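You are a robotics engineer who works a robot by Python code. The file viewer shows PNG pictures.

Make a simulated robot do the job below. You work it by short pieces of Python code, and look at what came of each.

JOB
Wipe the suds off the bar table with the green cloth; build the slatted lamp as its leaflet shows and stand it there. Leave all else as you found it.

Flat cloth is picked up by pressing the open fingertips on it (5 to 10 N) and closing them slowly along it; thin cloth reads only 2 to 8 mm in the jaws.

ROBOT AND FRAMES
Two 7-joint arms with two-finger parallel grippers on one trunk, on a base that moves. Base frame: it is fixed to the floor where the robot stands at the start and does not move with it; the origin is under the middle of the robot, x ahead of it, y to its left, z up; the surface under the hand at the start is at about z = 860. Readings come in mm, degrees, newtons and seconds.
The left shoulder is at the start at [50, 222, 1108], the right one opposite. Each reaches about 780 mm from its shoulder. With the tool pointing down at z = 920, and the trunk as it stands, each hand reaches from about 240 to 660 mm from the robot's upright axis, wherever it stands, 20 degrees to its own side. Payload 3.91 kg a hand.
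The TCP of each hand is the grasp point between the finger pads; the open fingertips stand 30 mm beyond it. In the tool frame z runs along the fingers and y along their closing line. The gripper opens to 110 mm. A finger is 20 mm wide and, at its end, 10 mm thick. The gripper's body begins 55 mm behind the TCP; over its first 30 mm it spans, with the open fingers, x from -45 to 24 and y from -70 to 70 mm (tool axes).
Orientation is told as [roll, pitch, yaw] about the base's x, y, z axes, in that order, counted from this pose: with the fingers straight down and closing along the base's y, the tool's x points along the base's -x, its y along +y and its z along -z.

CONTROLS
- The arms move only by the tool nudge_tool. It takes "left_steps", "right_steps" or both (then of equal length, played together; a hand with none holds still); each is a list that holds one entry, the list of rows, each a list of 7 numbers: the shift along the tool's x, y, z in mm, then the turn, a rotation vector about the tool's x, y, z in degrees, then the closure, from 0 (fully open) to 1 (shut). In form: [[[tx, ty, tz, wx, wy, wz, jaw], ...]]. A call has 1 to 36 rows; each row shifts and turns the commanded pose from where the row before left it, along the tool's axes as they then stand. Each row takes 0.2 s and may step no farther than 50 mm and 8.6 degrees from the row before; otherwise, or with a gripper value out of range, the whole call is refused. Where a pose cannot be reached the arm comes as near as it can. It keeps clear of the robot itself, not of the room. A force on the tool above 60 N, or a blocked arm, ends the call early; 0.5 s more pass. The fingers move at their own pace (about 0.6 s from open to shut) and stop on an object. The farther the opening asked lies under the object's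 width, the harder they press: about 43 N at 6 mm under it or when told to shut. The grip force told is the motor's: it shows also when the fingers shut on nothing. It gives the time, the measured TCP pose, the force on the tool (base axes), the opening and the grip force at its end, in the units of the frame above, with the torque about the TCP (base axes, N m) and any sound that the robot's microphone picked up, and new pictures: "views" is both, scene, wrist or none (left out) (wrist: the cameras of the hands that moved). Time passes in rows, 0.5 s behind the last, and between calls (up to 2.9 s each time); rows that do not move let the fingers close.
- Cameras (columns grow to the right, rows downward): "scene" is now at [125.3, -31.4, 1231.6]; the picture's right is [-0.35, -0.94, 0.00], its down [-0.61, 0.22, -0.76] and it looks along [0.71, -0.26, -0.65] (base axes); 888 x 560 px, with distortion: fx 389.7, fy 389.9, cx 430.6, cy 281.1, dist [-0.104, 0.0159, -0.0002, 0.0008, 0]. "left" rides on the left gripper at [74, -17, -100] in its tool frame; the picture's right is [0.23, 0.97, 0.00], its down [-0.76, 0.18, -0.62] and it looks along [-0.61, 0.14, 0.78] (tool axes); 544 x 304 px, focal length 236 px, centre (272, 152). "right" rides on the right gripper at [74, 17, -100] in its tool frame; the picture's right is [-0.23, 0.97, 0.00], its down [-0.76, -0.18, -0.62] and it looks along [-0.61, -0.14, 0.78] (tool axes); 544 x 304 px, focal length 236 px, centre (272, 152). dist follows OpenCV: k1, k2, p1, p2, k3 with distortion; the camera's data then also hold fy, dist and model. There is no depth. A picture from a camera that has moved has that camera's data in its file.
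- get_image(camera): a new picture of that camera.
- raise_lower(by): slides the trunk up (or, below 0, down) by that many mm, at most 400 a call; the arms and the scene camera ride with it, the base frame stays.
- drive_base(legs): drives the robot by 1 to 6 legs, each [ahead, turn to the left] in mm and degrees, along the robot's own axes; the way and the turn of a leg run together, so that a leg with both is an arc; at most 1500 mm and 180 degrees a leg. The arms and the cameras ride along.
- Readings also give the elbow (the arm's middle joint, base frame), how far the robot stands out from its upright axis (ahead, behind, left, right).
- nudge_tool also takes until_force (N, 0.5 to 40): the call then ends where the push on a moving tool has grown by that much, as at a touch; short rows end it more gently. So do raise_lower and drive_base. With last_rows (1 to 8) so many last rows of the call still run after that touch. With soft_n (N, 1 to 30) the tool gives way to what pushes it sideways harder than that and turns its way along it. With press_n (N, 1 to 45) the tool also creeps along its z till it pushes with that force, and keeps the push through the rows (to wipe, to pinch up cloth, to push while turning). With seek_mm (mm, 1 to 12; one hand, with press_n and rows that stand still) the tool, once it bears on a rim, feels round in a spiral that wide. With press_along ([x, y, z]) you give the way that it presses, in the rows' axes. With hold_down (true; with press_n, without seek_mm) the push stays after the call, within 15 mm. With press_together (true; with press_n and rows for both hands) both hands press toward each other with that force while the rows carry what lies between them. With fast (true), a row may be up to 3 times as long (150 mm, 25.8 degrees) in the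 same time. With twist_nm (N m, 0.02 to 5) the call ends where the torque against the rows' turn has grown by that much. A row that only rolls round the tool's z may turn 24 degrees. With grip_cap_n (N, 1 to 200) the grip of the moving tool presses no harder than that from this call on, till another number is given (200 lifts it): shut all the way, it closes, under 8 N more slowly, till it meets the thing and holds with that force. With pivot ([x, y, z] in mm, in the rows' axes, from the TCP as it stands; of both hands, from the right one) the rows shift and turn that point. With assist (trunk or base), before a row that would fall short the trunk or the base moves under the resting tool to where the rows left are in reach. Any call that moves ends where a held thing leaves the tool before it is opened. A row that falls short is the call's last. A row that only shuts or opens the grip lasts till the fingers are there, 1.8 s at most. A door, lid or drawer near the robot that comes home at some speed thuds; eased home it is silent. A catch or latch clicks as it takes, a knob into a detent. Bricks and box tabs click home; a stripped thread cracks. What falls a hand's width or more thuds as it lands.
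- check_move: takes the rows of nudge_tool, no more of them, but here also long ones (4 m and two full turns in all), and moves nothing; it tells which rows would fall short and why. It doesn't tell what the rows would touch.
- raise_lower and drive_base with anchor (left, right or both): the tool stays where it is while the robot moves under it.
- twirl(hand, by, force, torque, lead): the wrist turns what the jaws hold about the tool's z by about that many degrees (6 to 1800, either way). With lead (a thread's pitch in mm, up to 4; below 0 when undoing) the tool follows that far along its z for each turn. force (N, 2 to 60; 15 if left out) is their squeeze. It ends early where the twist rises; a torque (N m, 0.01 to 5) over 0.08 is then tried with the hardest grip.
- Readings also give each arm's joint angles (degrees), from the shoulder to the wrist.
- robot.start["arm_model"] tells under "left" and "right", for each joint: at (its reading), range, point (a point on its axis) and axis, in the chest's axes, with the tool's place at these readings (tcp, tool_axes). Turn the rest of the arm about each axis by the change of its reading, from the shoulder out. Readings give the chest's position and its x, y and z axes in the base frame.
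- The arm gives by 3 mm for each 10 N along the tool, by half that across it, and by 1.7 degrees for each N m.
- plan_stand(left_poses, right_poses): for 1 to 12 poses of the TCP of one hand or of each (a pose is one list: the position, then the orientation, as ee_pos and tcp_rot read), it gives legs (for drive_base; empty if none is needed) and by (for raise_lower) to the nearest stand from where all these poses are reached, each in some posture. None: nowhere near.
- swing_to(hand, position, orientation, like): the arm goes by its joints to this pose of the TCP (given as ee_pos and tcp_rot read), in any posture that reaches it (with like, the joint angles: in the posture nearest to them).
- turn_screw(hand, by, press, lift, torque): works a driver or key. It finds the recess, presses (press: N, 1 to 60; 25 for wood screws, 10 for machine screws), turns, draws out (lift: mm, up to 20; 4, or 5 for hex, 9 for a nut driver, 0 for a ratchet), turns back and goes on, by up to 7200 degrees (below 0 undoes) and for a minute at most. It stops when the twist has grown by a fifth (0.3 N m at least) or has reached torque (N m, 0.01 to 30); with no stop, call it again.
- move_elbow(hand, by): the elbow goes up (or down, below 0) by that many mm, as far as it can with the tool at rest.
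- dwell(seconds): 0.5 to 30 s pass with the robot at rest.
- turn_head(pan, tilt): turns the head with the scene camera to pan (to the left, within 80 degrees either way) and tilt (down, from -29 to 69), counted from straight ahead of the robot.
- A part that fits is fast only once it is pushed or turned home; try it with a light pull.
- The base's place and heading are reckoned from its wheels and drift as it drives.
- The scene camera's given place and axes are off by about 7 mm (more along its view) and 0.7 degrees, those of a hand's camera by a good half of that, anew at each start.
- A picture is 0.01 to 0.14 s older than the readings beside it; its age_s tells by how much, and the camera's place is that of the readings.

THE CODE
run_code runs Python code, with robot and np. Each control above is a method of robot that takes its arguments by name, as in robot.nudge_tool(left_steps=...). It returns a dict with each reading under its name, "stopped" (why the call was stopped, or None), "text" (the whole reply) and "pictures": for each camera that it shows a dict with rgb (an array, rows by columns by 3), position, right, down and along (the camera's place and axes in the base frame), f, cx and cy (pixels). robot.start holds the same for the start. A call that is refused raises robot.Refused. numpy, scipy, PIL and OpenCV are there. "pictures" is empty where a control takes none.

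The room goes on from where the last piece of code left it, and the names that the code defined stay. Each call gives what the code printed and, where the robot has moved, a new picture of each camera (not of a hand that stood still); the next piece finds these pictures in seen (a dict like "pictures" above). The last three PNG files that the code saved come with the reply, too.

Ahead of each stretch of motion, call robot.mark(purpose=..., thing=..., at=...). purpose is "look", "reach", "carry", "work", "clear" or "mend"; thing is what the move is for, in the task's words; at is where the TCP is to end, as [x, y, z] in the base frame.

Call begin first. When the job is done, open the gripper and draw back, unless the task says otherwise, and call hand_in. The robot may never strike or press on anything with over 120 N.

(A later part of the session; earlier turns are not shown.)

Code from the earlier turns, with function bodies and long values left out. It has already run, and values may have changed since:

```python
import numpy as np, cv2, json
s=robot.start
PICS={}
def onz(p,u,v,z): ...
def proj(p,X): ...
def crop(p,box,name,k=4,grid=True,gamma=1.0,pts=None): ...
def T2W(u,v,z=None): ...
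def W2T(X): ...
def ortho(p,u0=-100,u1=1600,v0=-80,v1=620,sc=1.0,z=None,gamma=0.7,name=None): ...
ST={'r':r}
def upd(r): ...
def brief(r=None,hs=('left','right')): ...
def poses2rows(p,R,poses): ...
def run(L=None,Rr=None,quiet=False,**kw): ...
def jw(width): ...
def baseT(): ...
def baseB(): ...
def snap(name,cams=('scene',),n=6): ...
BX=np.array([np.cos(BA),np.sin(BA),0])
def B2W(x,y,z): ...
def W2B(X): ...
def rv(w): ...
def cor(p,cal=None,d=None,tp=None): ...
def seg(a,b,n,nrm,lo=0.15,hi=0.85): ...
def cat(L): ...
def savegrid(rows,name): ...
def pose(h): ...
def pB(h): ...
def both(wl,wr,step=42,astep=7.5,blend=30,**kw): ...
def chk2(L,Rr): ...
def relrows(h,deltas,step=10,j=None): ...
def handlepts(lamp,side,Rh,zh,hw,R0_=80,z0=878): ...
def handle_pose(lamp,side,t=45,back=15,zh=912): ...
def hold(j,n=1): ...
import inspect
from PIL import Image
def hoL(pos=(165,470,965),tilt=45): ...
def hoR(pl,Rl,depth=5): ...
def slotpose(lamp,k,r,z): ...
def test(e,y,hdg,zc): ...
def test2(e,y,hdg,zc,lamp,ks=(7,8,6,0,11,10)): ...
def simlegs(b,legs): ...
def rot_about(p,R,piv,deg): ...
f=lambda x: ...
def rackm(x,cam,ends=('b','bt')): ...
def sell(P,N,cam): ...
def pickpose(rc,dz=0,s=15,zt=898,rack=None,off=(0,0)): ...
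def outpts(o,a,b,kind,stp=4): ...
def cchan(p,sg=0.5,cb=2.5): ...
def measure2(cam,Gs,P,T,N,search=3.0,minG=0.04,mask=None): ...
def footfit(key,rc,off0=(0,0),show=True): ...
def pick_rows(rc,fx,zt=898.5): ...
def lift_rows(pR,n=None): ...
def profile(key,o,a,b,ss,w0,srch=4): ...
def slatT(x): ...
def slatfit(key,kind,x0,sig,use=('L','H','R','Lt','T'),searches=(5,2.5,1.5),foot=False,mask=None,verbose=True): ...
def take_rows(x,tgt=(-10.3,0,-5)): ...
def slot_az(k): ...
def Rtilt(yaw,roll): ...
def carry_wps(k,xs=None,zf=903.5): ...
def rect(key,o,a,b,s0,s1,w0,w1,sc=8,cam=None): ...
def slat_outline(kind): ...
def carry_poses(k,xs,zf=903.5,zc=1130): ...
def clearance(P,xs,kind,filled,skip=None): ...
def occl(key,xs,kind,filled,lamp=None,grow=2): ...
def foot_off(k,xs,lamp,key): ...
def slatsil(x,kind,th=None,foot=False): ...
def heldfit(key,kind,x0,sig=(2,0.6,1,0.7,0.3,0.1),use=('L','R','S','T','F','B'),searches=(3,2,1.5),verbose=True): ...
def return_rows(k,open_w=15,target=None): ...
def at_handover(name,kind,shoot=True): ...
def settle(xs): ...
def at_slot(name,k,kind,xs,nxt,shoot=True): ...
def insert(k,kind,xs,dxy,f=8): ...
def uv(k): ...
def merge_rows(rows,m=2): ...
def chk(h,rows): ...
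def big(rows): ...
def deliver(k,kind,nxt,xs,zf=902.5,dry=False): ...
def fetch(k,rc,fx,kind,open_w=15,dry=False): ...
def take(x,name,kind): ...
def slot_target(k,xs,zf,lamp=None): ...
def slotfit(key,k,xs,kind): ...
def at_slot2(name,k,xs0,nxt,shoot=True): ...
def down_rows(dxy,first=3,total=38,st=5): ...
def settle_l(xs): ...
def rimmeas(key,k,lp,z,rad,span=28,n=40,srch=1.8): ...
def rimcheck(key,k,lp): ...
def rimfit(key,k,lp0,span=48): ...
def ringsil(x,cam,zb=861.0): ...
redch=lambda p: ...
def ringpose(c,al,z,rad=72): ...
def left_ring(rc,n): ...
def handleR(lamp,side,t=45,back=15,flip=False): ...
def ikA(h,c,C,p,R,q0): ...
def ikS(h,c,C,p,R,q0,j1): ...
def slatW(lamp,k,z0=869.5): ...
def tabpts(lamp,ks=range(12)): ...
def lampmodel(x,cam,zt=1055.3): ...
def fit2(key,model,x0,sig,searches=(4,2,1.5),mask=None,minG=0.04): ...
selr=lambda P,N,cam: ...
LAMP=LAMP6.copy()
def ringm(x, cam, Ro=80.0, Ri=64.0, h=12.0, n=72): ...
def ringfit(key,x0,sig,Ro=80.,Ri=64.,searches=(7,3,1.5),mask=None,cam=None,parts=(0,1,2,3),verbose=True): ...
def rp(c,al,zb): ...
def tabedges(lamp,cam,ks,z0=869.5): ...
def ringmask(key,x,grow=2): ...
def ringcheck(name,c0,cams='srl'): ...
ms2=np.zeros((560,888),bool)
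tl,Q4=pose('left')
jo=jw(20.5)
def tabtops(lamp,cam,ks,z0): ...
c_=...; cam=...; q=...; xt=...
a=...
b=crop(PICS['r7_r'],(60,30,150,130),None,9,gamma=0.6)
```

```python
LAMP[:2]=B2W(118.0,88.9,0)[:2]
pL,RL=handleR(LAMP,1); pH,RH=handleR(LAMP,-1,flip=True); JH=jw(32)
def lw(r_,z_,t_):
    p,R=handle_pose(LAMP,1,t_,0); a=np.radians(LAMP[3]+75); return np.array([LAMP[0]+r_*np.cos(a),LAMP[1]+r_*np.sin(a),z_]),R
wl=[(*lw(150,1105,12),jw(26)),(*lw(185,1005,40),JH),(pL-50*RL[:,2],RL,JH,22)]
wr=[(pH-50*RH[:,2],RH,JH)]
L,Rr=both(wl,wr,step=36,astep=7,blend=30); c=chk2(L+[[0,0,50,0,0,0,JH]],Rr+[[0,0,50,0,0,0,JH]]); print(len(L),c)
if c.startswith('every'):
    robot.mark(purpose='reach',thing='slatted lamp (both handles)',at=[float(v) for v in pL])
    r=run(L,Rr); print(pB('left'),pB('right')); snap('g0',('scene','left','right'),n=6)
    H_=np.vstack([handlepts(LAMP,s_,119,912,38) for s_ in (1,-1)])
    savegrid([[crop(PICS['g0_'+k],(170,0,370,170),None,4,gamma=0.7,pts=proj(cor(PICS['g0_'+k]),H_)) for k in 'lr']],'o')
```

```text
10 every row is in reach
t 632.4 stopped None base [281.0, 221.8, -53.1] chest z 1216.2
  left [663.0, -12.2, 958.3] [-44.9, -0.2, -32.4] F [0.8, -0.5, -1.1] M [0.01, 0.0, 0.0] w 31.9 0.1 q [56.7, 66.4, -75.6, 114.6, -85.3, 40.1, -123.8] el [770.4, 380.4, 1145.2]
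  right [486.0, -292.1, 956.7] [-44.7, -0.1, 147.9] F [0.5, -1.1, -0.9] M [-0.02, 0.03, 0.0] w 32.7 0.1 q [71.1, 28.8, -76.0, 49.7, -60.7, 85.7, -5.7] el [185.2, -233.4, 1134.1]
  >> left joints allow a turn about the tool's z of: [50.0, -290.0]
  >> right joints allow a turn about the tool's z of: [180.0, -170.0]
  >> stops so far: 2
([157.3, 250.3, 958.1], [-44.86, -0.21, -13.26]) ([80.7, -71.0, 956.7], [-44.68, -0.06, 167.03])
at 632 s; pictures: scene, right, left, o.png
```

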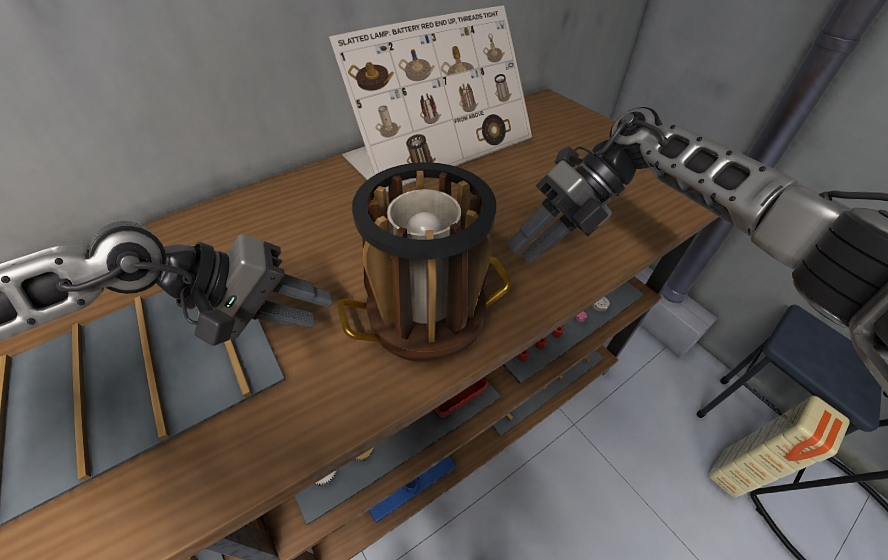

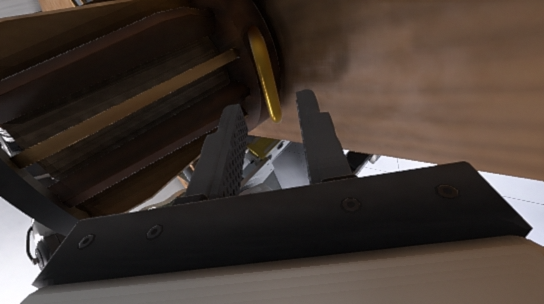

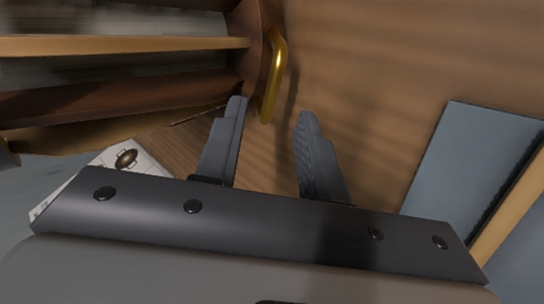

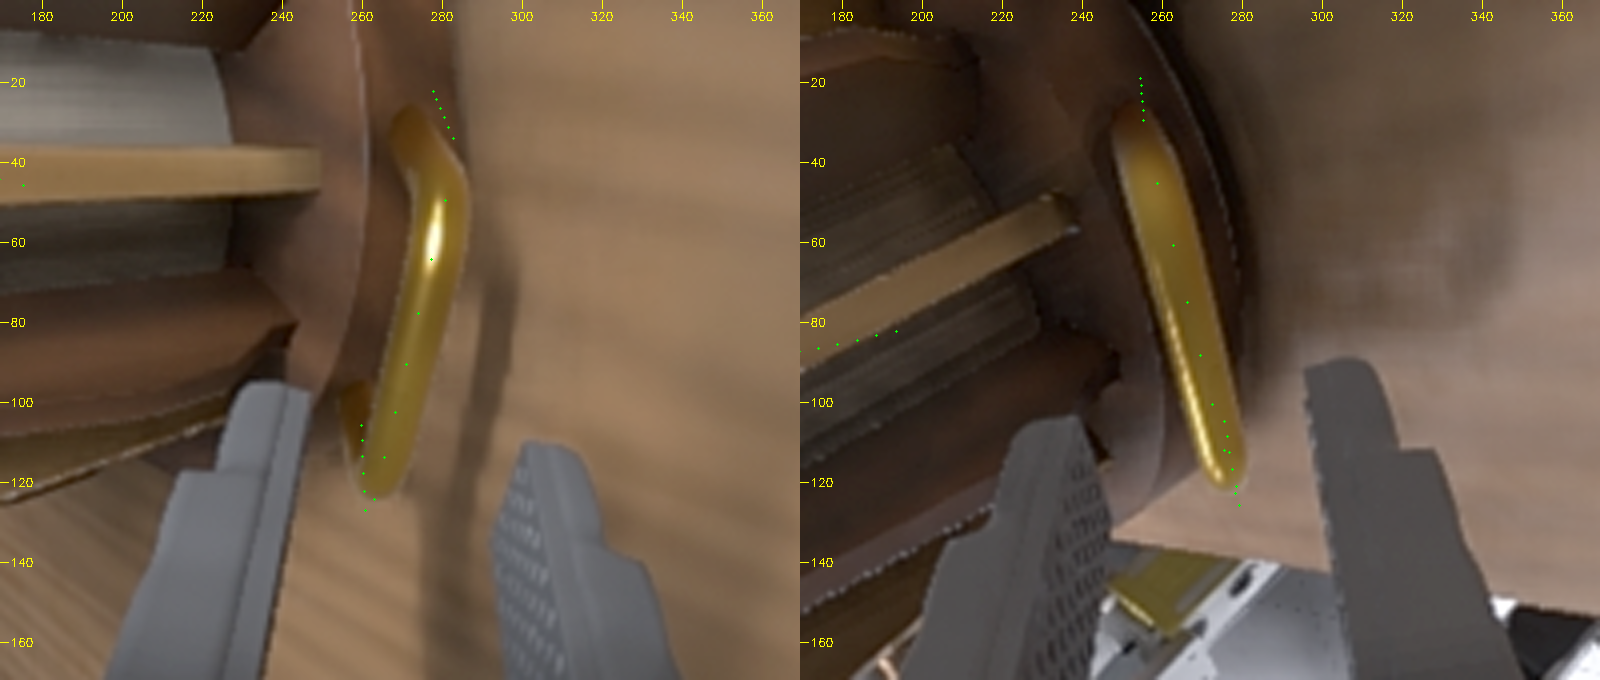

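```python
def approach(h,p,R):
    p0,Q0=pose(h); return poses2rows(p0,Q0,[(p-30*R[:,2],R,JH),(p-12*R[:,2],R,jw(28)),(p-2*R[:,2],R,jw(22)),(p,R,jw(20)),(p,R,jw(20))])+hold(1.0,1)
r=run(approach('left',pL+0.7*RL[:,1],RL),approach('right',pH-0.6*RH[:,1],RH)); print(pB('left'),pB('right')); snap('g1',('scene','left','right'),n=4)
print(r['left_mean force'] if 'left_mean force' in r else '',r.get('right_mean force'))
```

```text
t 634.2 stopped None base [281.0, 221.8, -53.1] chest z 1212.9
  left [640.9, -43.2, 922.1] [-45.2, 0.1, -32.2] F [0.9, 1.5, -0.7] M [-0.02, -0.06, 0.0] w 9.5 43.3 q [57.2, 58.6, -80.9, 110.0, -92.1, 35.9, -118.8] el [769.7, 345.6, 1120.6]
  right [504.5, -263.4, 923.8] [-45.2, 0.0, 147.9] F [-0.5, -0.8, 0.2] M [-0.01, 0.01, -0.01] w 9.4 43.2 q [67.6, 26.8, -76.6, 52.3, -61.7, 80.4, -4.4] el [194.7, -224.7, 1111.8]
  >> left joints allow a turn about the tool's z of: [50.0, -290.0]
  >> right joints allow a turn about the tool's z of: [180.0, -170.0]
  >> stops so far: 2
([147.0, 214.5, 921.6], [-45.18, 0.08, -13.07]) ([89.7, -37.4, 924.4], [-45.17, 0.05, 167.08])
[0.55, 0.72, 0.26] [-0.15, -0.31, -0.14]
at 634 s; pictures: scene, right, left
```

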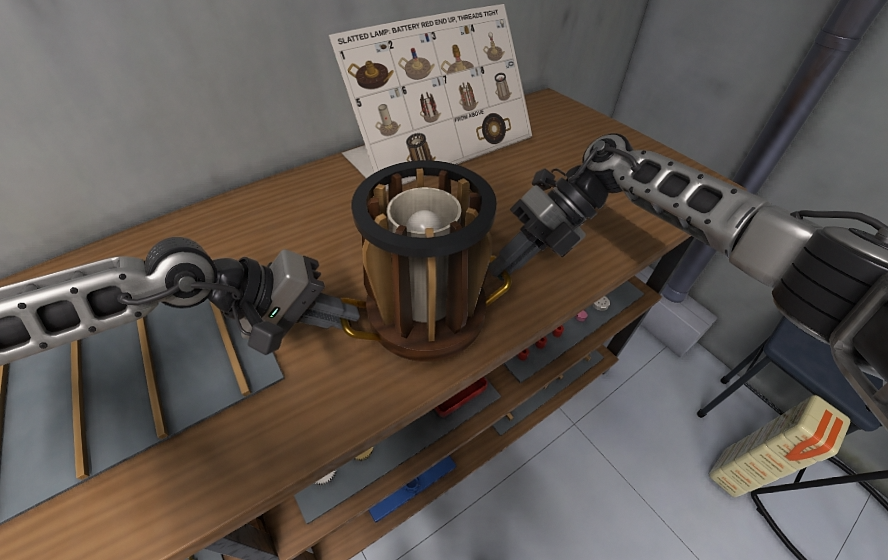

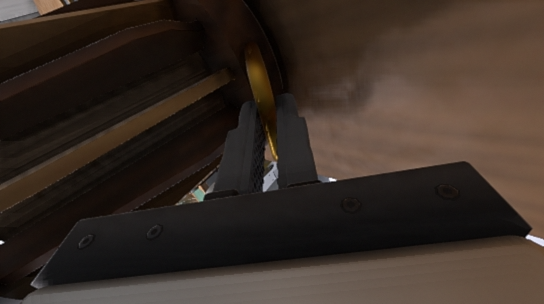

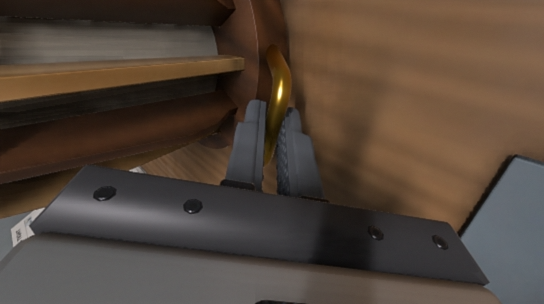

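```python
def rigid(path,c0):
    # path: list of (shift, yaw) of the lamp from where it is, about its centre c0
    out={}
    for h in ('left','right'):
        p0,Q0=pose(h); out[h]=poses2rows(p0,Q0,[(c0+np.array(d)+rv([0,0,a])@(p0-c0),rv([0,0,a])@Q0,1.0) for d,a in path])
    return out['left'],out['right']
def centre(): return 0.5*(pose('left')[0]+pose('right')[0])
robot.mark(purpose='carry',thing='slatted lamp',at=[-1660.,-150.,1062.])
L,Rr=rigid([([0,0,z],0) for z in (2,6,12,19,24)],centre()); r=run(L+hold(1.0,2),Rr+hold(1.0,2)); print(pB('left'),pB('right'),r['left_mean force'],r['right_mean force']); snap('g2',('scene','left','right'),n=3)
hd_=np.radians(ST['r']['robot x, y, heading'][2]); FW=np.array([np.cos(hd_),np.sin(hd_),0]); LF=np.array([-FW[1],FW[0],0]); bx=np.array([*ST['r']['robot x, y, heading'][:2],0]); c0=centre()
dl=pose('left')[0]-pose('right')[0]; ya=np.degrees(np.arctan2(-dl@FW,dl@LF)); print((c0-bx)@FW,(c0-bx)@LF,c0[2],ya)
D=(bx+435*FW+[0,0,1118])-c0; n=14; sm=lambda t:t*t*(3-2*t)
L,Rr=rigid([(D*sm(i/n),-ya*sm(i/n)) for i in range(1,n+1)],c0); print(chk2(L,Rr))
```

```text
t 636.5 stopped None base [281.0, 221.8, -53.1] chest z 1214.5
  left [639.8, -42.8, 946.5] [-44.9, 0.1, -32.1] F [1.1, 0.1, -8.1] M [0.13, -0.12, -0.02] w 9.5 42.6 q [59.4, 59.9, -79.5, 112.6, -91.8, 38.7, -116.2] el [770.8, 350.4, 1131.7]
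  right [503.6, -263.2, 946.6] [-45.0, 0.0, 148.1] F [-1.0, -0.7, -7.1] M [-0.05, 0.07, 0.05] w 9.4 43.1 q [69.6, 28.5, -76.2, 55.9, -61.5, 81.4, -1.1] el [185.2, -229.2, 1123.5]
  >> left joints allow a turn about the tool's z of: [50.0, -290.0]
  >> right joints allow a turn about the tool's z of: [180.0, -170.0]
  >> stops so far: 2
([146.8, 214.5, 945.4], [-44.9, 0.11, -13.09]) ([88.4, -37.6, 947.0], [-45.03, -0.07, 167.16]) [0.16, 0.57, -8.05] [0.0, -0.54, -7.58]
474.7187962985177 7.323341146389272 946.2154107383182 20.954876702084018
every row is in reach
at 637 s; pictures: scene, right, left
```

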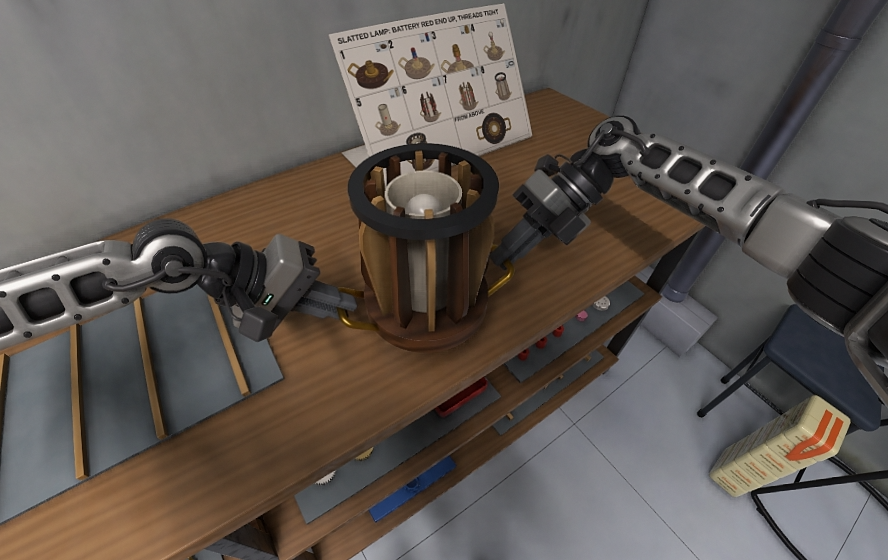

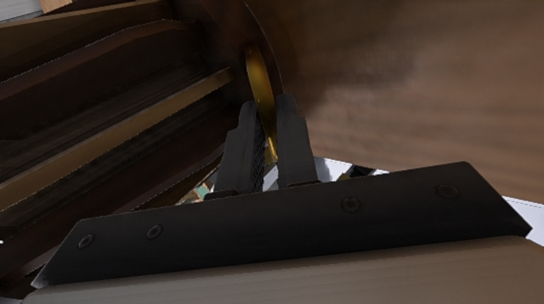

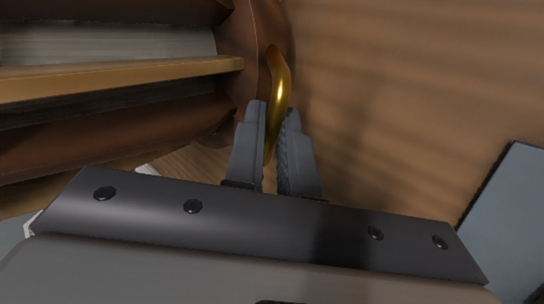

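```python
import inspect
print(np.round(np.array(L),2))
print(np.round(np.array(Rr),2))
print(pose('left')[0], pose('right')[0])
```

```text
[[ -0.1  -1.7  -1.9  -0.    0.2   0.2   1. ]
 [ -0.3  -4.8  -5.2  -0.    0.6   0.6   1. ]
 [ -0.5  -7.3  -7.9  -0.    0.9   0.9   1. ]
 [ -0.6  -9.4 -10.   -0.    1.2   1.2   1. ]
 [ -0.6 -11.1 -11.6  -0.    1.4   1.4   1. ]
 [ -0.7 -12.2 -12.6  -0.    1.5   1.5   1. ]
 [ -0.7 -12.8 -13.   -0.    1.6   1.6   1. ]
 [ -0.7 -13.  -12.9  -0.    1.6   1.6   1. ]
 [ -0.7 -12.6 -12.2  -0.    1.5   1.5   1. ]
 [ -0.6 -11.6 -11.1  -0.    1.4   1.4   1. ]
 [ -0.6 -10.   -9.5  -0.    1.2   1.2   1. ]
 [ -0.4  -7.9  -7.4  -0.    0.9   0.9   1. ]
 [ -0.3  -5.2  -4.8  -0.    0.6   0.6   1. ]
 [ -0.1  -1.8  -1.7  -0.    0.2   0.2   1. ]]
[[ -1.3  -1.9  -1.7   0.    0.2   0.2   1. ]
 [ -3.6  -5.2  -4.7   0.    0.6   0.6   1. ]
 [ -5.5  -7.9  -7.3   0.    0.9   0.9   1. ]
 [ -7.  -10.1  -9.3   0.    1.2   1.2   1. ]
 [ -8.2 -11.7 -10.9   0.    1.4   1.4   1. ]
 [ -9.  -12.7 -12.1   0.    1.5   1.5   1. ]
 [ -9.3 -13.1 -12.7   0.    1.6   1.6   1. ]
 [ -9.3 -13.  -12.8   0.    1.6   1.6   1. ]
 [ -9.  -12.4 -12.4   0.    1.5   1.5   1. ]
 [ -8.2 -11.2 -11.4   0.    1.4   1.4   1. ]
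 [ -7.   -9.5  -9.9   0.    1.2   1.2   1. ]
 [ -5.5  -7.4  -7.8   0.    0.9   0.9   1. ]
 [ -3.6  -4.8  -5.1   0.    0.6   0.6   1. ]
 [ -1.3  -1.7  -1.8   0.    0.2   0.2   1. ]]
[640.7 -43.9 945.4] [ 503. -263.  947.]
at 637 s; pictures: none, as the robot has not moved
```

```python
print(chk2(L,Rr))
r=run(L,Rr,views='both')
print(centre())
```

```text
every row is in reach
t 639.8 stopped None base [281.0, 221.8, -53.1] chest z 1215.6
  left [646.1, -46.3, 1116.0] [-45.2, 0.0, -52.9] F [1.5, 1.2, -7.8] M [0.16, 0.1, 0.06] w 9.5 42.8 q [76.5, 55.9, -65.9, 105.3, -63.5, 70.5, -134.0] el [784.0, 313.0, 1181.5]
  right [439.9, -202.7, 1120.4] [-45.1, 0.2, 127.0] F [-1.0, -0.4, -7.1] M [-0.22, -0.08, -0.09] w 9.4 42.6 q [80.2, 55.7, -70.0, 104.8, -62.0, 69.1, 45.5] el [51.9, -238.5, 1193.7]
  >> left joints allow a turn about the tool's z of: [40.0, -340.0]
  >> right joints allow a turn about the tool's z of: [130.0, -220.0]
  >> stops so far: 2
[ 542.6 -125.2 1118.1]
at 640 s; pictures: scene, right, left
```

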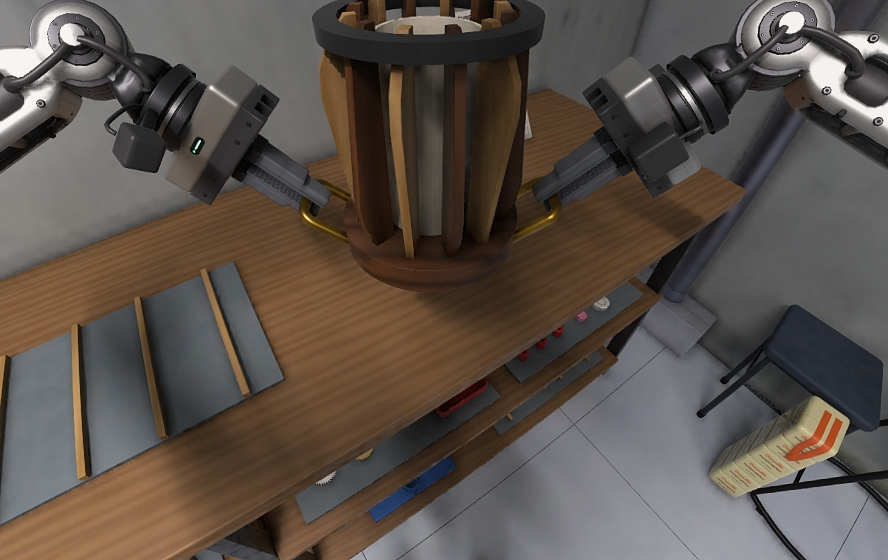

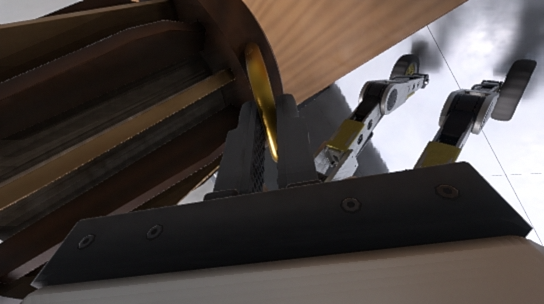

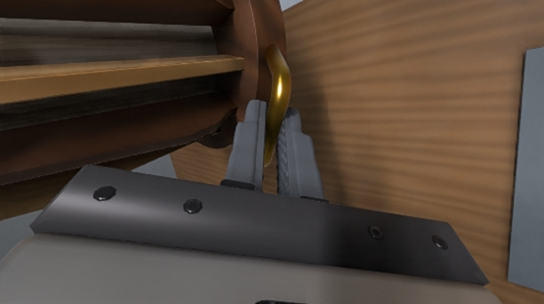

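```python
ims=[ (255*(PICS[k]['rgb']/255.)**0.8).astype(np.uint8) for k in ['h2','h5','h3','h1']]
Image.fromarray(np.vstack([np.hstack(ims[:2]),np.hstack(ims[2:])])).save('o.png')
ims=[ (255*(PICS[k]['rgb']/255.)**0.8).astype(np.uint8) for k in ['b1','b2','b7','w3_s']]
Image.fromarray(np.vstack([np.hstack(ims[:2]),np.hstack(ims[2:])])).save('o1.png')
```

```text
at 640 s; pictures: o.png, o1.png
```

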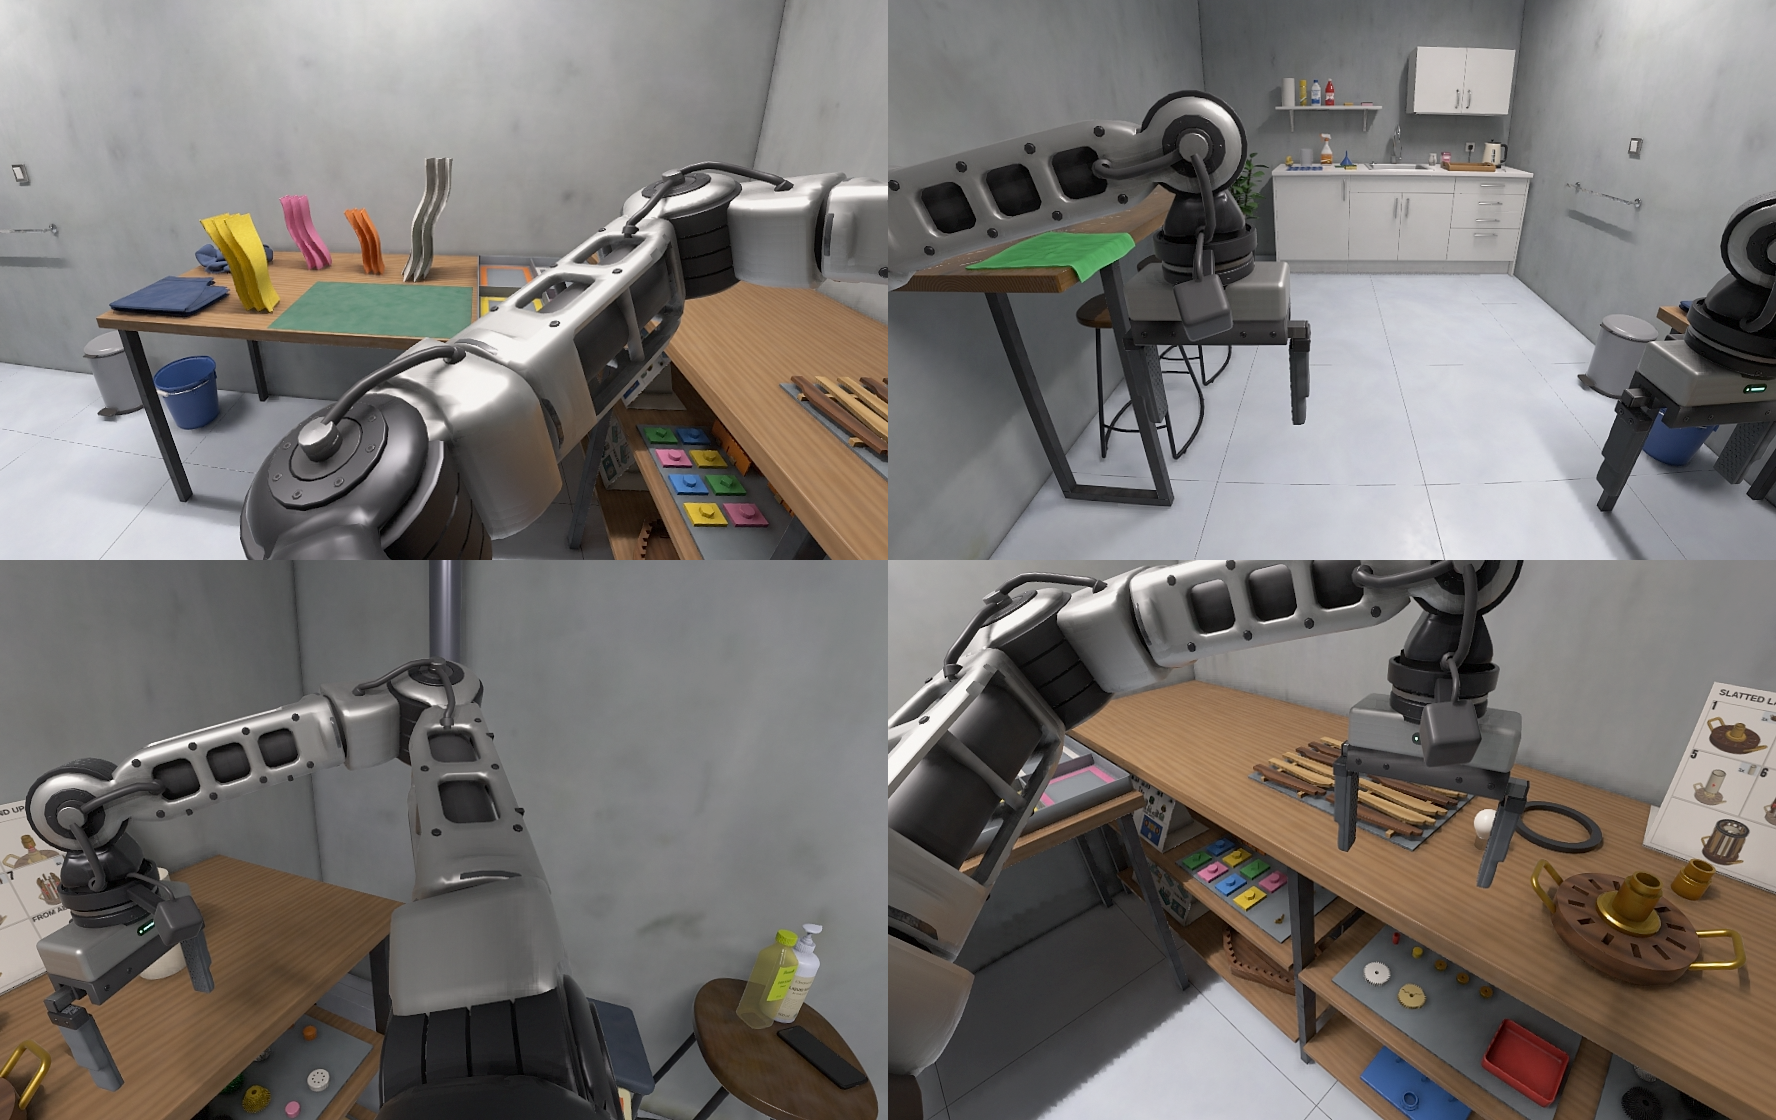

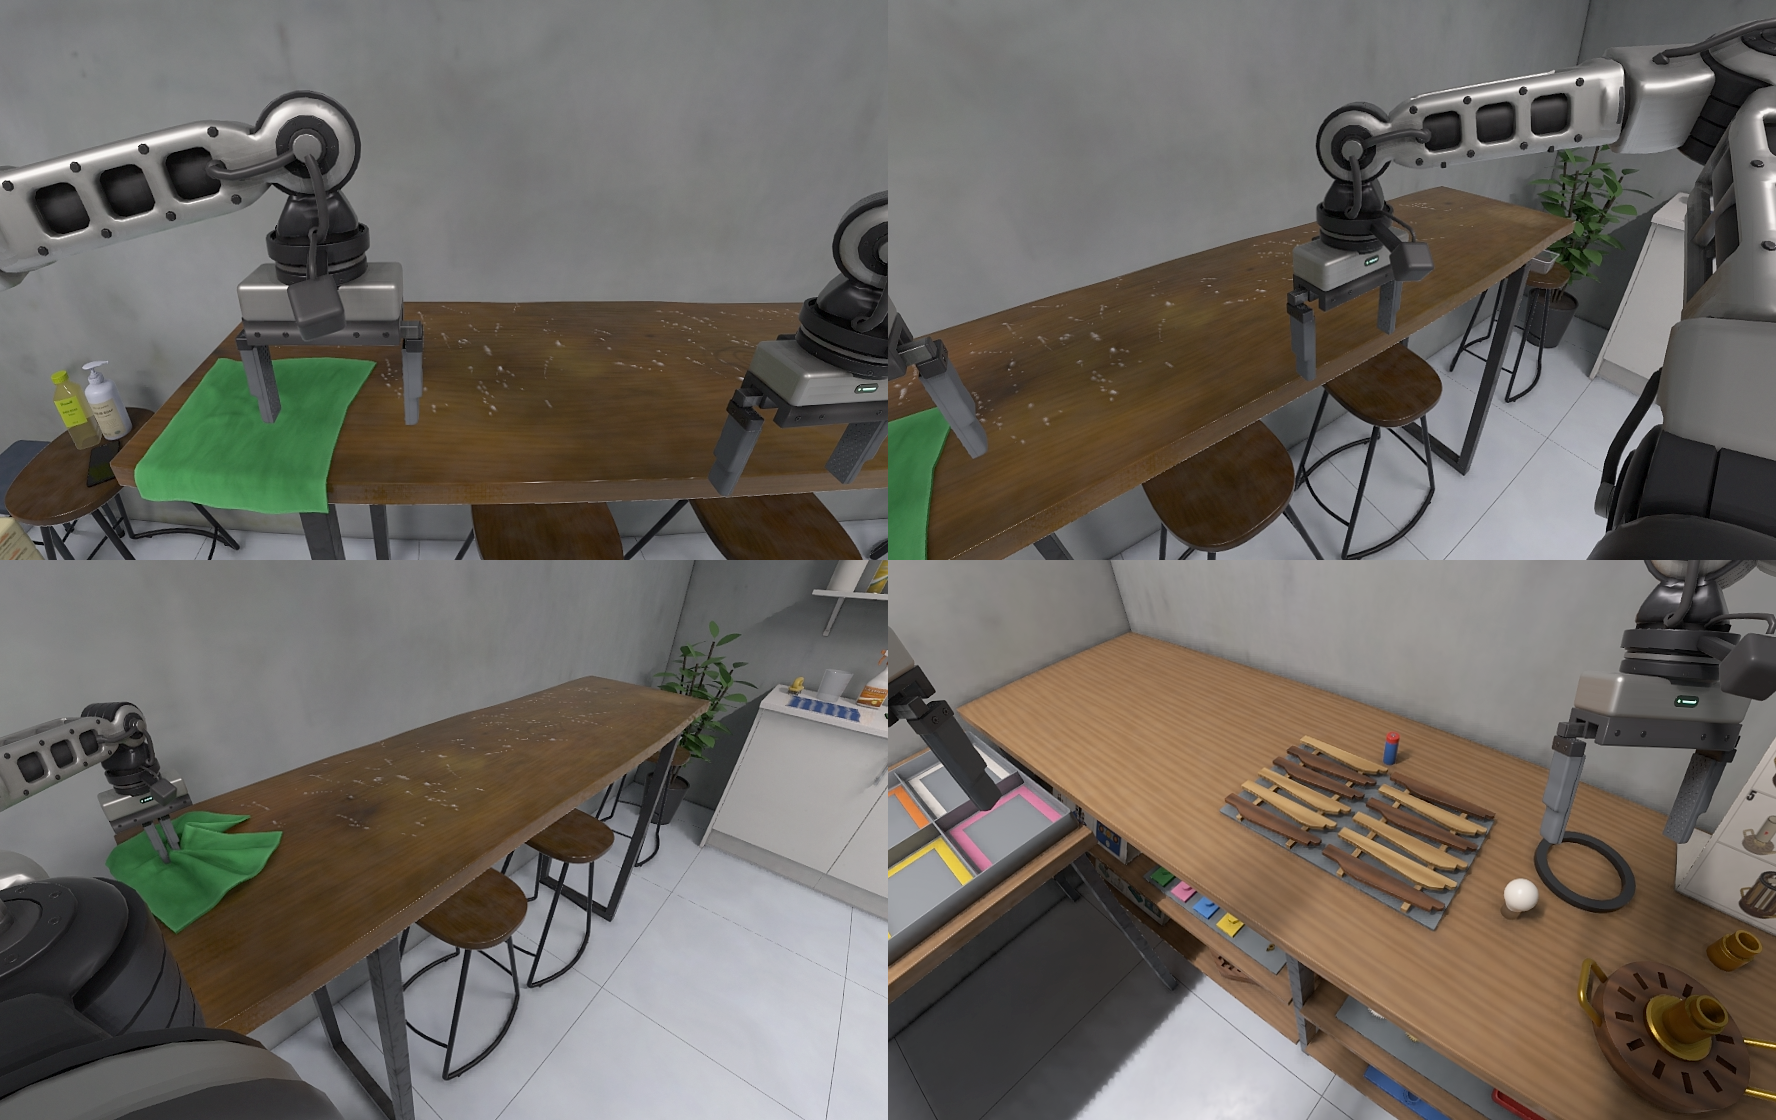

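```python
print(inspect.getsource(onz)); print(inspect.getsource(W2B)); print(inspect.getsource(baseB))
p=PICS['h2']
print('foot',onz(p,(184,500),0), 'rear foot', onz(p,(263,401),0), 'right foot', onz(p,(573,548),0))
for z in (700,740,780,820): print(z, onz(p,(97,320),z), onz(p,(140,333),z), onz(p,(470,345),z), 'sculpt', onz(p,(255,310),z), onz(p,(416,280),z))
q=PICS['w3_s']
print('foot w3', W2B(onz(q,(285,428),0)))
for z in (700,740,780,820): print(z, W2B(onz(q,(203,272),z)), W2B(onz(q,(5,420),z)))
print('bench edge', W2B(onz(q,(75,152),860)), W2B(onz(q,(420,372),860)))
print(baseB())
s=seen['scene']
for nm,px,z in [('stool foot',(702,414),0),('box',(735,497),0),('box',(712,472),0),('bench corner',(745,188),860),('bench edge',(300,490),860),('leg',(870,520),0)]:
    w=onz(s,px,z); print(nm,w,W2B(w))
```

```text
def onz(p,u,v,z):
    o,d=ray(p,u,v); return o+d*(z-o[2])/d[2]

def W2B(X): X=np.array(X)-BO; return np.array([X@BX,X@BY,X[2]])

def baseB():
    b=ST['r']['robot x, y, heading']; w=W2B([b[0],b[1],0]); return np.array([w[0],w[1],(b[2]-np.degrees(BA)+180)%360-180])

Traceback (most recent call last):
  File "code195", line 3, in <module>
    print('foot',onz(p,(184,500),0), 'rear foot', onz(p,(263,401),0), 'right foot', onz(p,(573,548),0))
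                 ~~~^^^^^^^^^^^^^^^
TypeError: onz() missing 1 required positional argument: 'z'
at 640 s; pictures: none, as the robot has not moved
```

```python
oz=lambda p,px,z: onz(p,px[0],px[1],z).round()
p=PICS['h2']
print('foot',oz(p,(184,500),0), 'rear foot', oz(p,(263,401),0), 'right foot', oz(p,(573,548),0))
for z in (700,740,780,820): print(z, oz(p,(97,320),z), oz(p,(140,333),z), oz(p,(470,345),z), 'sculpt', oz(p,(255,310),z), oz(p,(416,280),z))
q=PICS['w3_s']
print('foot w3', oz(q,(285,428),0), W2B(oz(q,(285,428),0)))
for z in (700,740,780,820): print(z, oz(q,(203,272),z), W2B(oz(q,(203,272),z)), W2B(oz(q,(5,420),z)))
print('bench edge', W2B(oz(q,(75,152),860)), W2B(oz(q,(420,372),860)))
print(baseB())
s=seen['scene']
for nm,px,z in [('stool foot',(702,414),0),('box',(735,497),0),('box',(712,472),0),('bench corner',(745,188),860),('bench edge',(300,490),860),('leg',(870,520),0)]:
    w=oz(s,px,z); print(nm,w,W2B(w))
print(robot.start.keys()); print(robot.start['text'][:1500])
```

```text
foot [-705. 1259.    0.] rear foot [-523. 1866.    0.] right foot [675. 850.   0.]
700 [-912. 1434.  700.] [-692. 1305.  700.] [ 344. 1069.  700.] sculpt [-348. 1437.  700.] [ 266. 1651.  700.]
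740 [-844. 1339.  740.] [-639. 1219.  740.] [ 324. 1000.  740.] sculpt [-320. 1343.  740.] [ 251. 1541.  740.]
780 [-775. 1245.  780.] [-586. 1134.  780.] [304. 932. 780.] sculpt [-291. 1248.  780.] [ 236. 1431.  780.]
820 [-707. 1151.  820.] [-533. 1049.  820.] [284. 863. 820.] sculpt [-262. 1154.  820.] [ 222. 1322.  820.]
foot w3 [710. 766.   0.] [ -53.  1002.4    0. ]
700 [802. 815. 700.] [  17.9 1078.8  700. ] [-446.  1076.8  700. ]
740 [774. 772. 740.] [   5.5 1029.   740. ] [-429.  1027.7  740. ]
780 [747. 730. 780.] [ -6.2 980.5 780. ] [-412.3  979.5  780. ]
820 [720. 688. 820.] [-18. 932. 820.] [-395.2  930.3  820. ]
bench edge [  13.3 1629.7  860. ] [ 36.4 451.3 860. ]
[-280.1  347.7  -34. ]
stool foot [-120. -906.    0.] [-289.7 -849.2    0. ]
box [-290. -672.    0.] [-527.  -683.8    0. ]
box [-202. -711.    0.] [-431.1 -691.8    0. ]
bench corner [ 212. -868.  860.] [  11.5 -704.6  860. ]
bench edge [535. 127. 860.] [ -9.1 341.3 860. ]
leg [-708. -857.    0.] [-861.4 -995.4    0. ]
dict_keys(['stopped', 'text', 'time', 'left_ee_pos', 'left_tcp_rot', 'left_contact_force', 'left_moment', 'left_grip_width', 'left_grip_force', 'left_joint angles', 'left_elbow', 'right_ee_pos', 'right_tcp_rot', 'right_contact_force', 'right_moment', 'right_grip_width', 'right_grip_force', 'right_joint angles', 'right_elbow', 'trunk travel left (down, up)', 'robot x, y, heading', 'stands out', 'chest position', 'chest axes', 'head pan, tilt', 'pictures', 'arm_model'])
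time: 0.0
left_ee_pos: [396.2, 79.2, 1066.0]
left_tcp_rot: [0.0, 0.0, 0.1]
left_contact_force: [0.1, -0.1, 0.2]
left_moment: [0.03, 0.02, 0.0]
left_grip_width: 109.8
left_grip_force: 0.0
left_joint angles: [109.4, 28.8, -85.4, 101.4, -70.3, 99.9, -104.9]
left_elbow: [303.0, 348.9, 1198.0]
right_ee_pos: [351.7, -303.7, 1015.4]
right_tcp_rot: [0.0, 0.0, 0.0]
right_contact_force: [0.4, 0.2, 0.7]
right_moment: [-0.02, -0.02, 0.0]
right_grip_width: 110.1
right_grip_force: 0.0
right_joint angles: [-19.8, 121.6, 26.0, 119.9, -62.6, 78.2, -140.4]
right_elbow: [121.7, -473.4, 1252.2]
trunk travel left (down, up): [-350.0, 132.0]
robot x, y, heading: [-1.2, 5.0, 0.0]
stands out: [441.0, 293.0, 406.0, 546.0]
chest position: [-0.6, -1.8, 1108.5]
chest axes: [[1.0, 0.0, 0.0], [0.0, 1.0, 0.0], [0.0, 0.0, 1.0]]
head pan, tilt: [-20.2, 40.6]
at 640 s; pictures: none, as the robot has not moved
```

```python
legs=[[-170,-45],[450,-101],[900,0],[450,90]]
print(simlegs(baseB(),legs))
b=ST['r']['robot x, y, heading']; e=simlegs(b,legs)[-1]; print(e)
hh=np.radians(e[2]); at=[e[0]+435*np.cos(hh),e[1]+435*np.sin(hh),1118]
robot.mark(purpose='carry',thing='slatted lamp',at=[float(round(x)) for x in at])
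r=upd(robot.drive_base(legs=legs)); brief(r)
print(baseB(), baseT())
```

```text
[[np.float64(-371.6), np.float64(485.8), np.float64(-79.0)], [np.float64(-622.1), np.float64(181.8), np.float64(-180.0)], [np.float64(-1522.1), np.float64(181.6), np.float64(-180.0)], [np.float64(-1808.5), np.float64(-105.0), np.float64(-90.0)]]
[np.float64(-1311.4), np.float64(294.5), np.float64(-109.1)]
t 655.0 stopped None base [-1320.8, 314.0, -110.7] chest z 1216.5
  left [-1351.1, -138.5, 1117.3] [-45.2, -0.1, -110.6] F [0.5, -1.1, -6.7] M [0.03, -0.09, -0.02] w 9.5 43.1 q [76.3, 55.8, -65.7, 105.2, -63.6, 70.6, -134.2] el [-971.2, -61.5, 1179.3]
  right [-1594.7, -49.1, 1119.0] [-45.3, -0.3, 69.5] F [-1.1, 0.4, -9.0] M [0.0, 0.19, 0.1] w 9.4 43.3 q [79.8, 55.7, -69.8, 104.7, -61.6, 69.2, 45.4] el [-1832.5, 259.1, 1190.4]
  >> stops so far: 2
  >> cut short: leg 2, 4
[-1823.8   -89.7   -91.6] [ 529.1 -470.1   85.8]
at 655 s; pictures: scene, right, left
```

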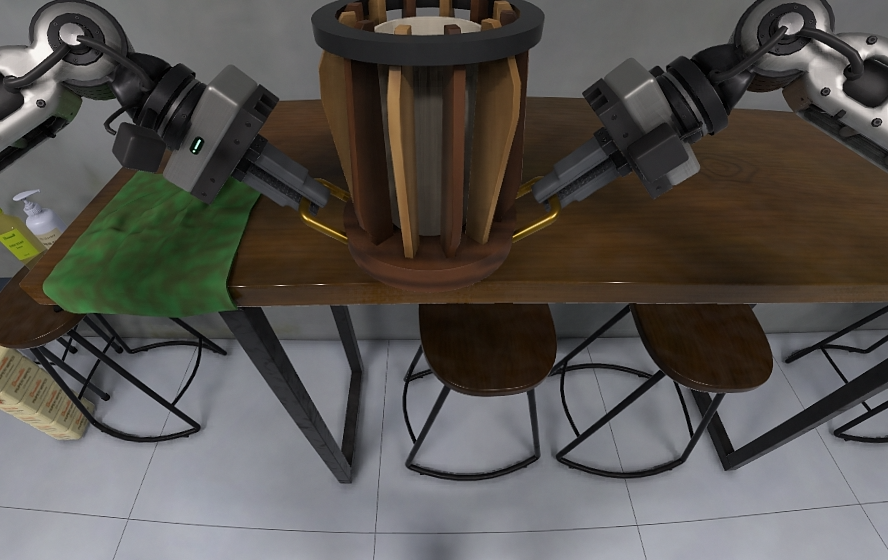

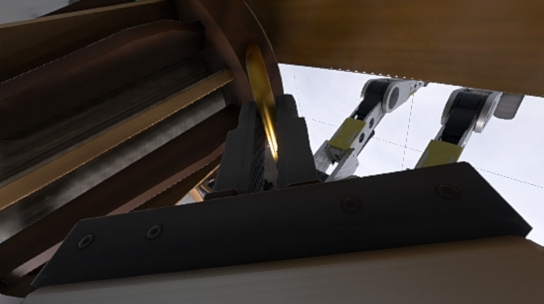

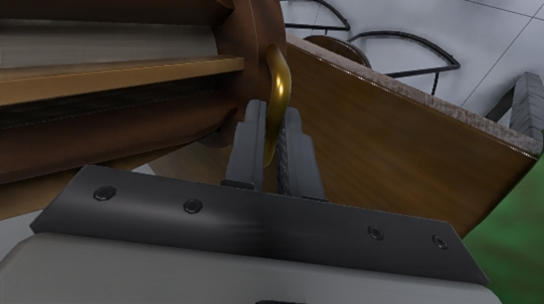

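```python
o=snap('t0',('scene','left','right'),8)
s=o['scene']
b=ST['r']['robot x, y, heading']; hh=np.radians(b[2]); FW=np.array([np.cos(hh),np.sin(hh),0]); LF=np.array([-np.sin(hh),np.cos(hh),0]); bx=np.array([b[0],b[1],0])
rel=lambda X: np.array([(X-bx)@FW,(X-bx)@LF,X[2]]).round()
for nm,px,z in [('front edge',(250,286),1000),('front edge',(320,285),1000),('front edge',(560,283),1000),('front edge',(700,283),1000),('front edge',(870,283),1000),('corner',(21,284),1000),('back',(300,100),1000),('back',(560,97),1000),('back',(760,112),1000),('cloth r',(228,285),1000),('cloth r',(260,195),1000),('stool ft',(470,478),0),('leg',(345,483),0)]:
    w=onz(s,px[0],px[1],z); print(nm,rel(w),W2T(w).round())
print('lamp',rel(centre()))
im=(255*(s['rgb']/255.)**0.65).astype(np.uint8)
Image.fromarray(cv2.resize(im[0:330],None,fx=2,fy=2,interpolation=cv2.INTER_CUBIC)).save('o.png')
```

```text
front edge [ 412.  208. 1000.] [ 352.  -44. 1000.]
front edge [ 414.  126. 1000.] [ 434.  -48. 1000.]
front edge [ 418. -147. 1000.] [ 706.  -64. 1000.]
front edge [ 418. -318. 1000.] [ 877.  -76. 1000.]
front edge [ 419. -565. 1000.] [1124.  -94. 1000.]
corner [ 413.  523. 1000.] [  38.  -20. 1000.]
back [ 920.  272. 1000.] [ 325.  468. 1000.]
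back [ 937. -267. 1000.] [ 864.  444. 1000.]
back [ 918. -716. 1000.] [1310.  393. 1000.]
cloth r [ 413.  235. 1000.] [ 325.  -41. 1000.]
cloth r [ 588.  250. 1000.] [ 323.  135. 1000.]
stool ft [ 468. -125.    0.] [688. -13.   0.]
leg [448. 275.   0.] [287.  -3.   0.]
lamp [ 436.    2. 1118.]
at 655 s; pictures: o.png
```

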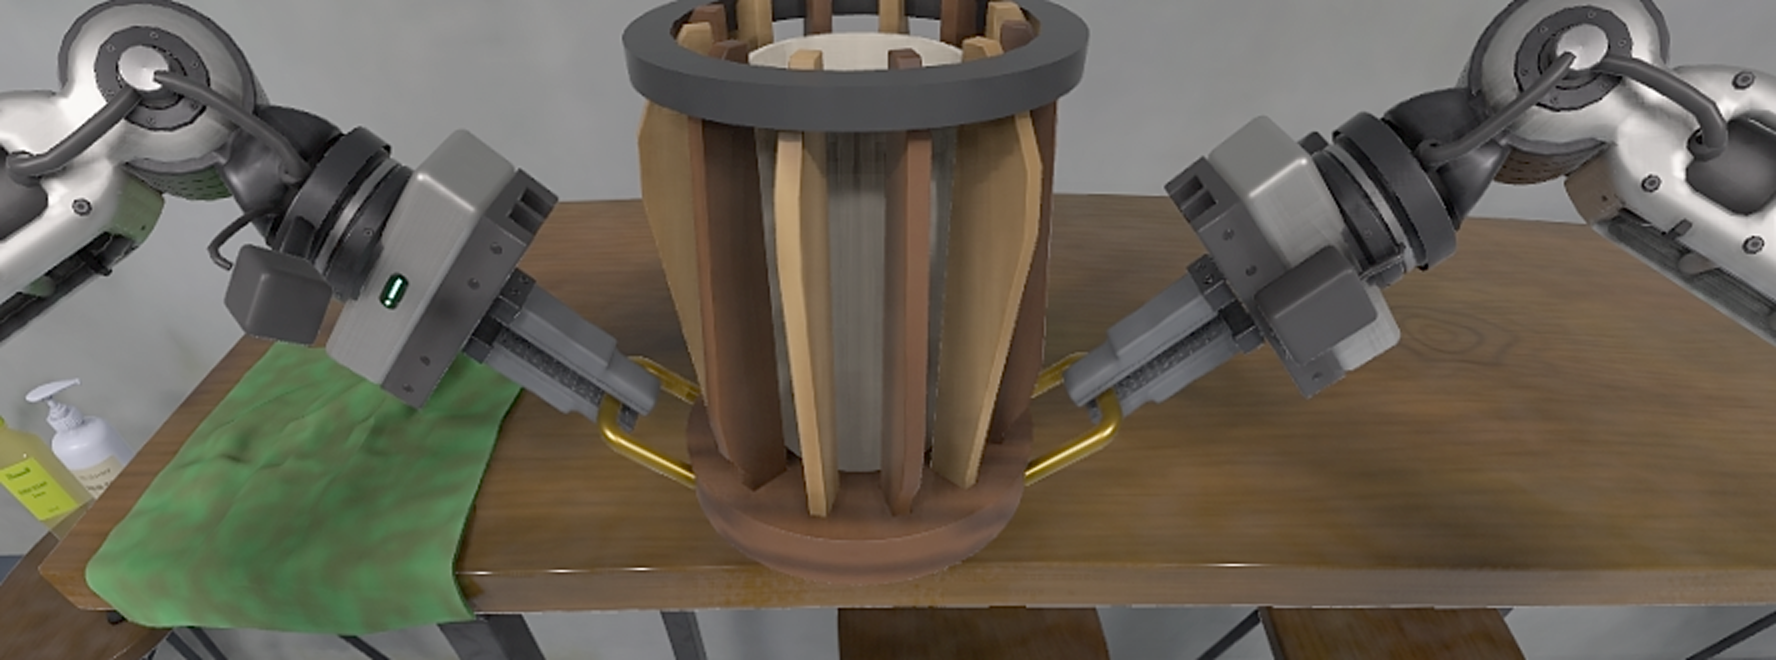

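```python
c0=centre()
def mk(dx,zend,n=14):
    path=[]
    for i in range(1,n+1):
        t=i/n; s_=t*t*(3-2*t); tz=max(0,(t-0.3)/0.7); sz=tz*tz*(3-2*tz)
        path.append((FW*dx*s_+np.array([0,0,(zend-c0[2])*sz]),0))
    return rigid(path,c0)
for dx in (150,175,200):
    L,Rr=mk(dx,1055); print(dx,chk2(L,Rr))
```

```text
150 every row is in reach
175 every row is in reach
200 left hand would fall short: row 14 (row 14: joint 7 at its end (1 is at the shoulder); short by 4.0 mm and 0.0 degrees; another posture of the arm reaches the last pose; with assist the robot looks for a place from which the rows are in reach)
at 655 s; pictures: scene
```

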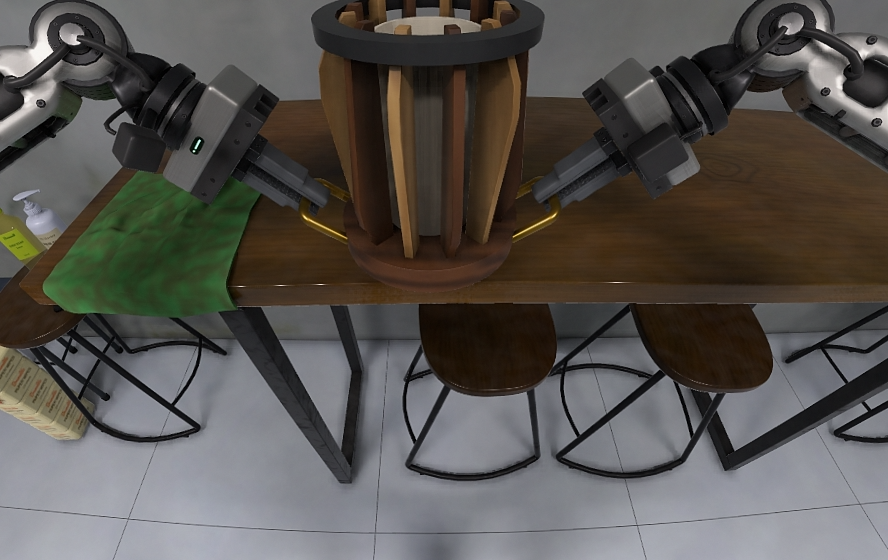

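```python
tgt=centre()+FW*195; tgt[2]=1062
robot.mark(purpose='carry',thing='slatted lamp',at=[float(round(x)) for x in tgt])
r=upd(robot.drive_base(legs=[[100,0]])); brief(r)
b=ST['r']['robot x, y, heading']; hh=np.radians(b[2]); FW=np.array([np.cos(hh),np.sin(hh),0]); LF=np.array([-np.sin(hh),np.cos(hh),0]); bx=np.array([b[0],b[1],0])
c0=centre(); dx=(tgt-c0)@FW; print(dx)
L,Rr=mk(dx,1074,10); t=chk2(L,Rr); print(t)
if r['stopped'] is None and t.startswith('every row') and 70<dx<130:
    r=run(L,Rr,views='both'); print(rel(centre()))
```

```text
t 656.5 stopped None base [-1356.7, 222.5, -110.5] chest z 1216.3
  left [-1386.5, -233.0, 1116.9] [-45.2, -0.1, -110.5] F [-1.0, -0.2, -7.1] M [0.02, -0.11, 0.04] w 9.5 43.4 q [76.3, 55.7, -65.7, 105.2, -63.6, 70.6, -134.2] el [-1008.8, -154.9, 1181.3]
  right [-1630.2, -141.6, 1119.0] [-45.6, -0.3, 69.4] F [1.9, -0.8, -8.3] M [0.05, 0.13, 0.08] w 9.4 42.9 q [79.8, 55.9, -69.8, 104.8, -61.6, 69.0, 45.4] el [-1869.6, 166.0, 1190.3]
  >> stops so far: 2
95.11315493759163
every row is in reach
t 659.8 stopped None base [-1356.9, 222.0, -110.5] chest z 1216.3
  left [-1420.9, -321.9, 1075.8] [-45.1, -0.1, -110.6] F [-0.1, -0.4, -8.8] M [-0.03, -0.08, -0.07] w 9.5 42.9 q [75.0, 41.2, -67.0, 77.7, -65.8, 75.1, -149.1] el [-1074.6, -184.7, 1161.1]
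  right [-1663.9, -231.3, 1076.8] [-45.6, -0.2, 69.3] F [-0.5, 0.2, -7.0] M [-0.05, 0.05, 0.13] w 9.4 43.0 q [77.7, 41.8, -71.1, 77.8, -62.9, 73.1, 30.8] el [-1834.6, 101.1, 1176.1]
  >> left joints allow a turn about the tool's z of: [20.0, -350.0]
  >> right joints allow a turn about the tool's z of: [150.0, -200.0]
  >> stops so far: 2
[ 533.    1. 1076.]
at 660 s; pictures: scene, right, left
```

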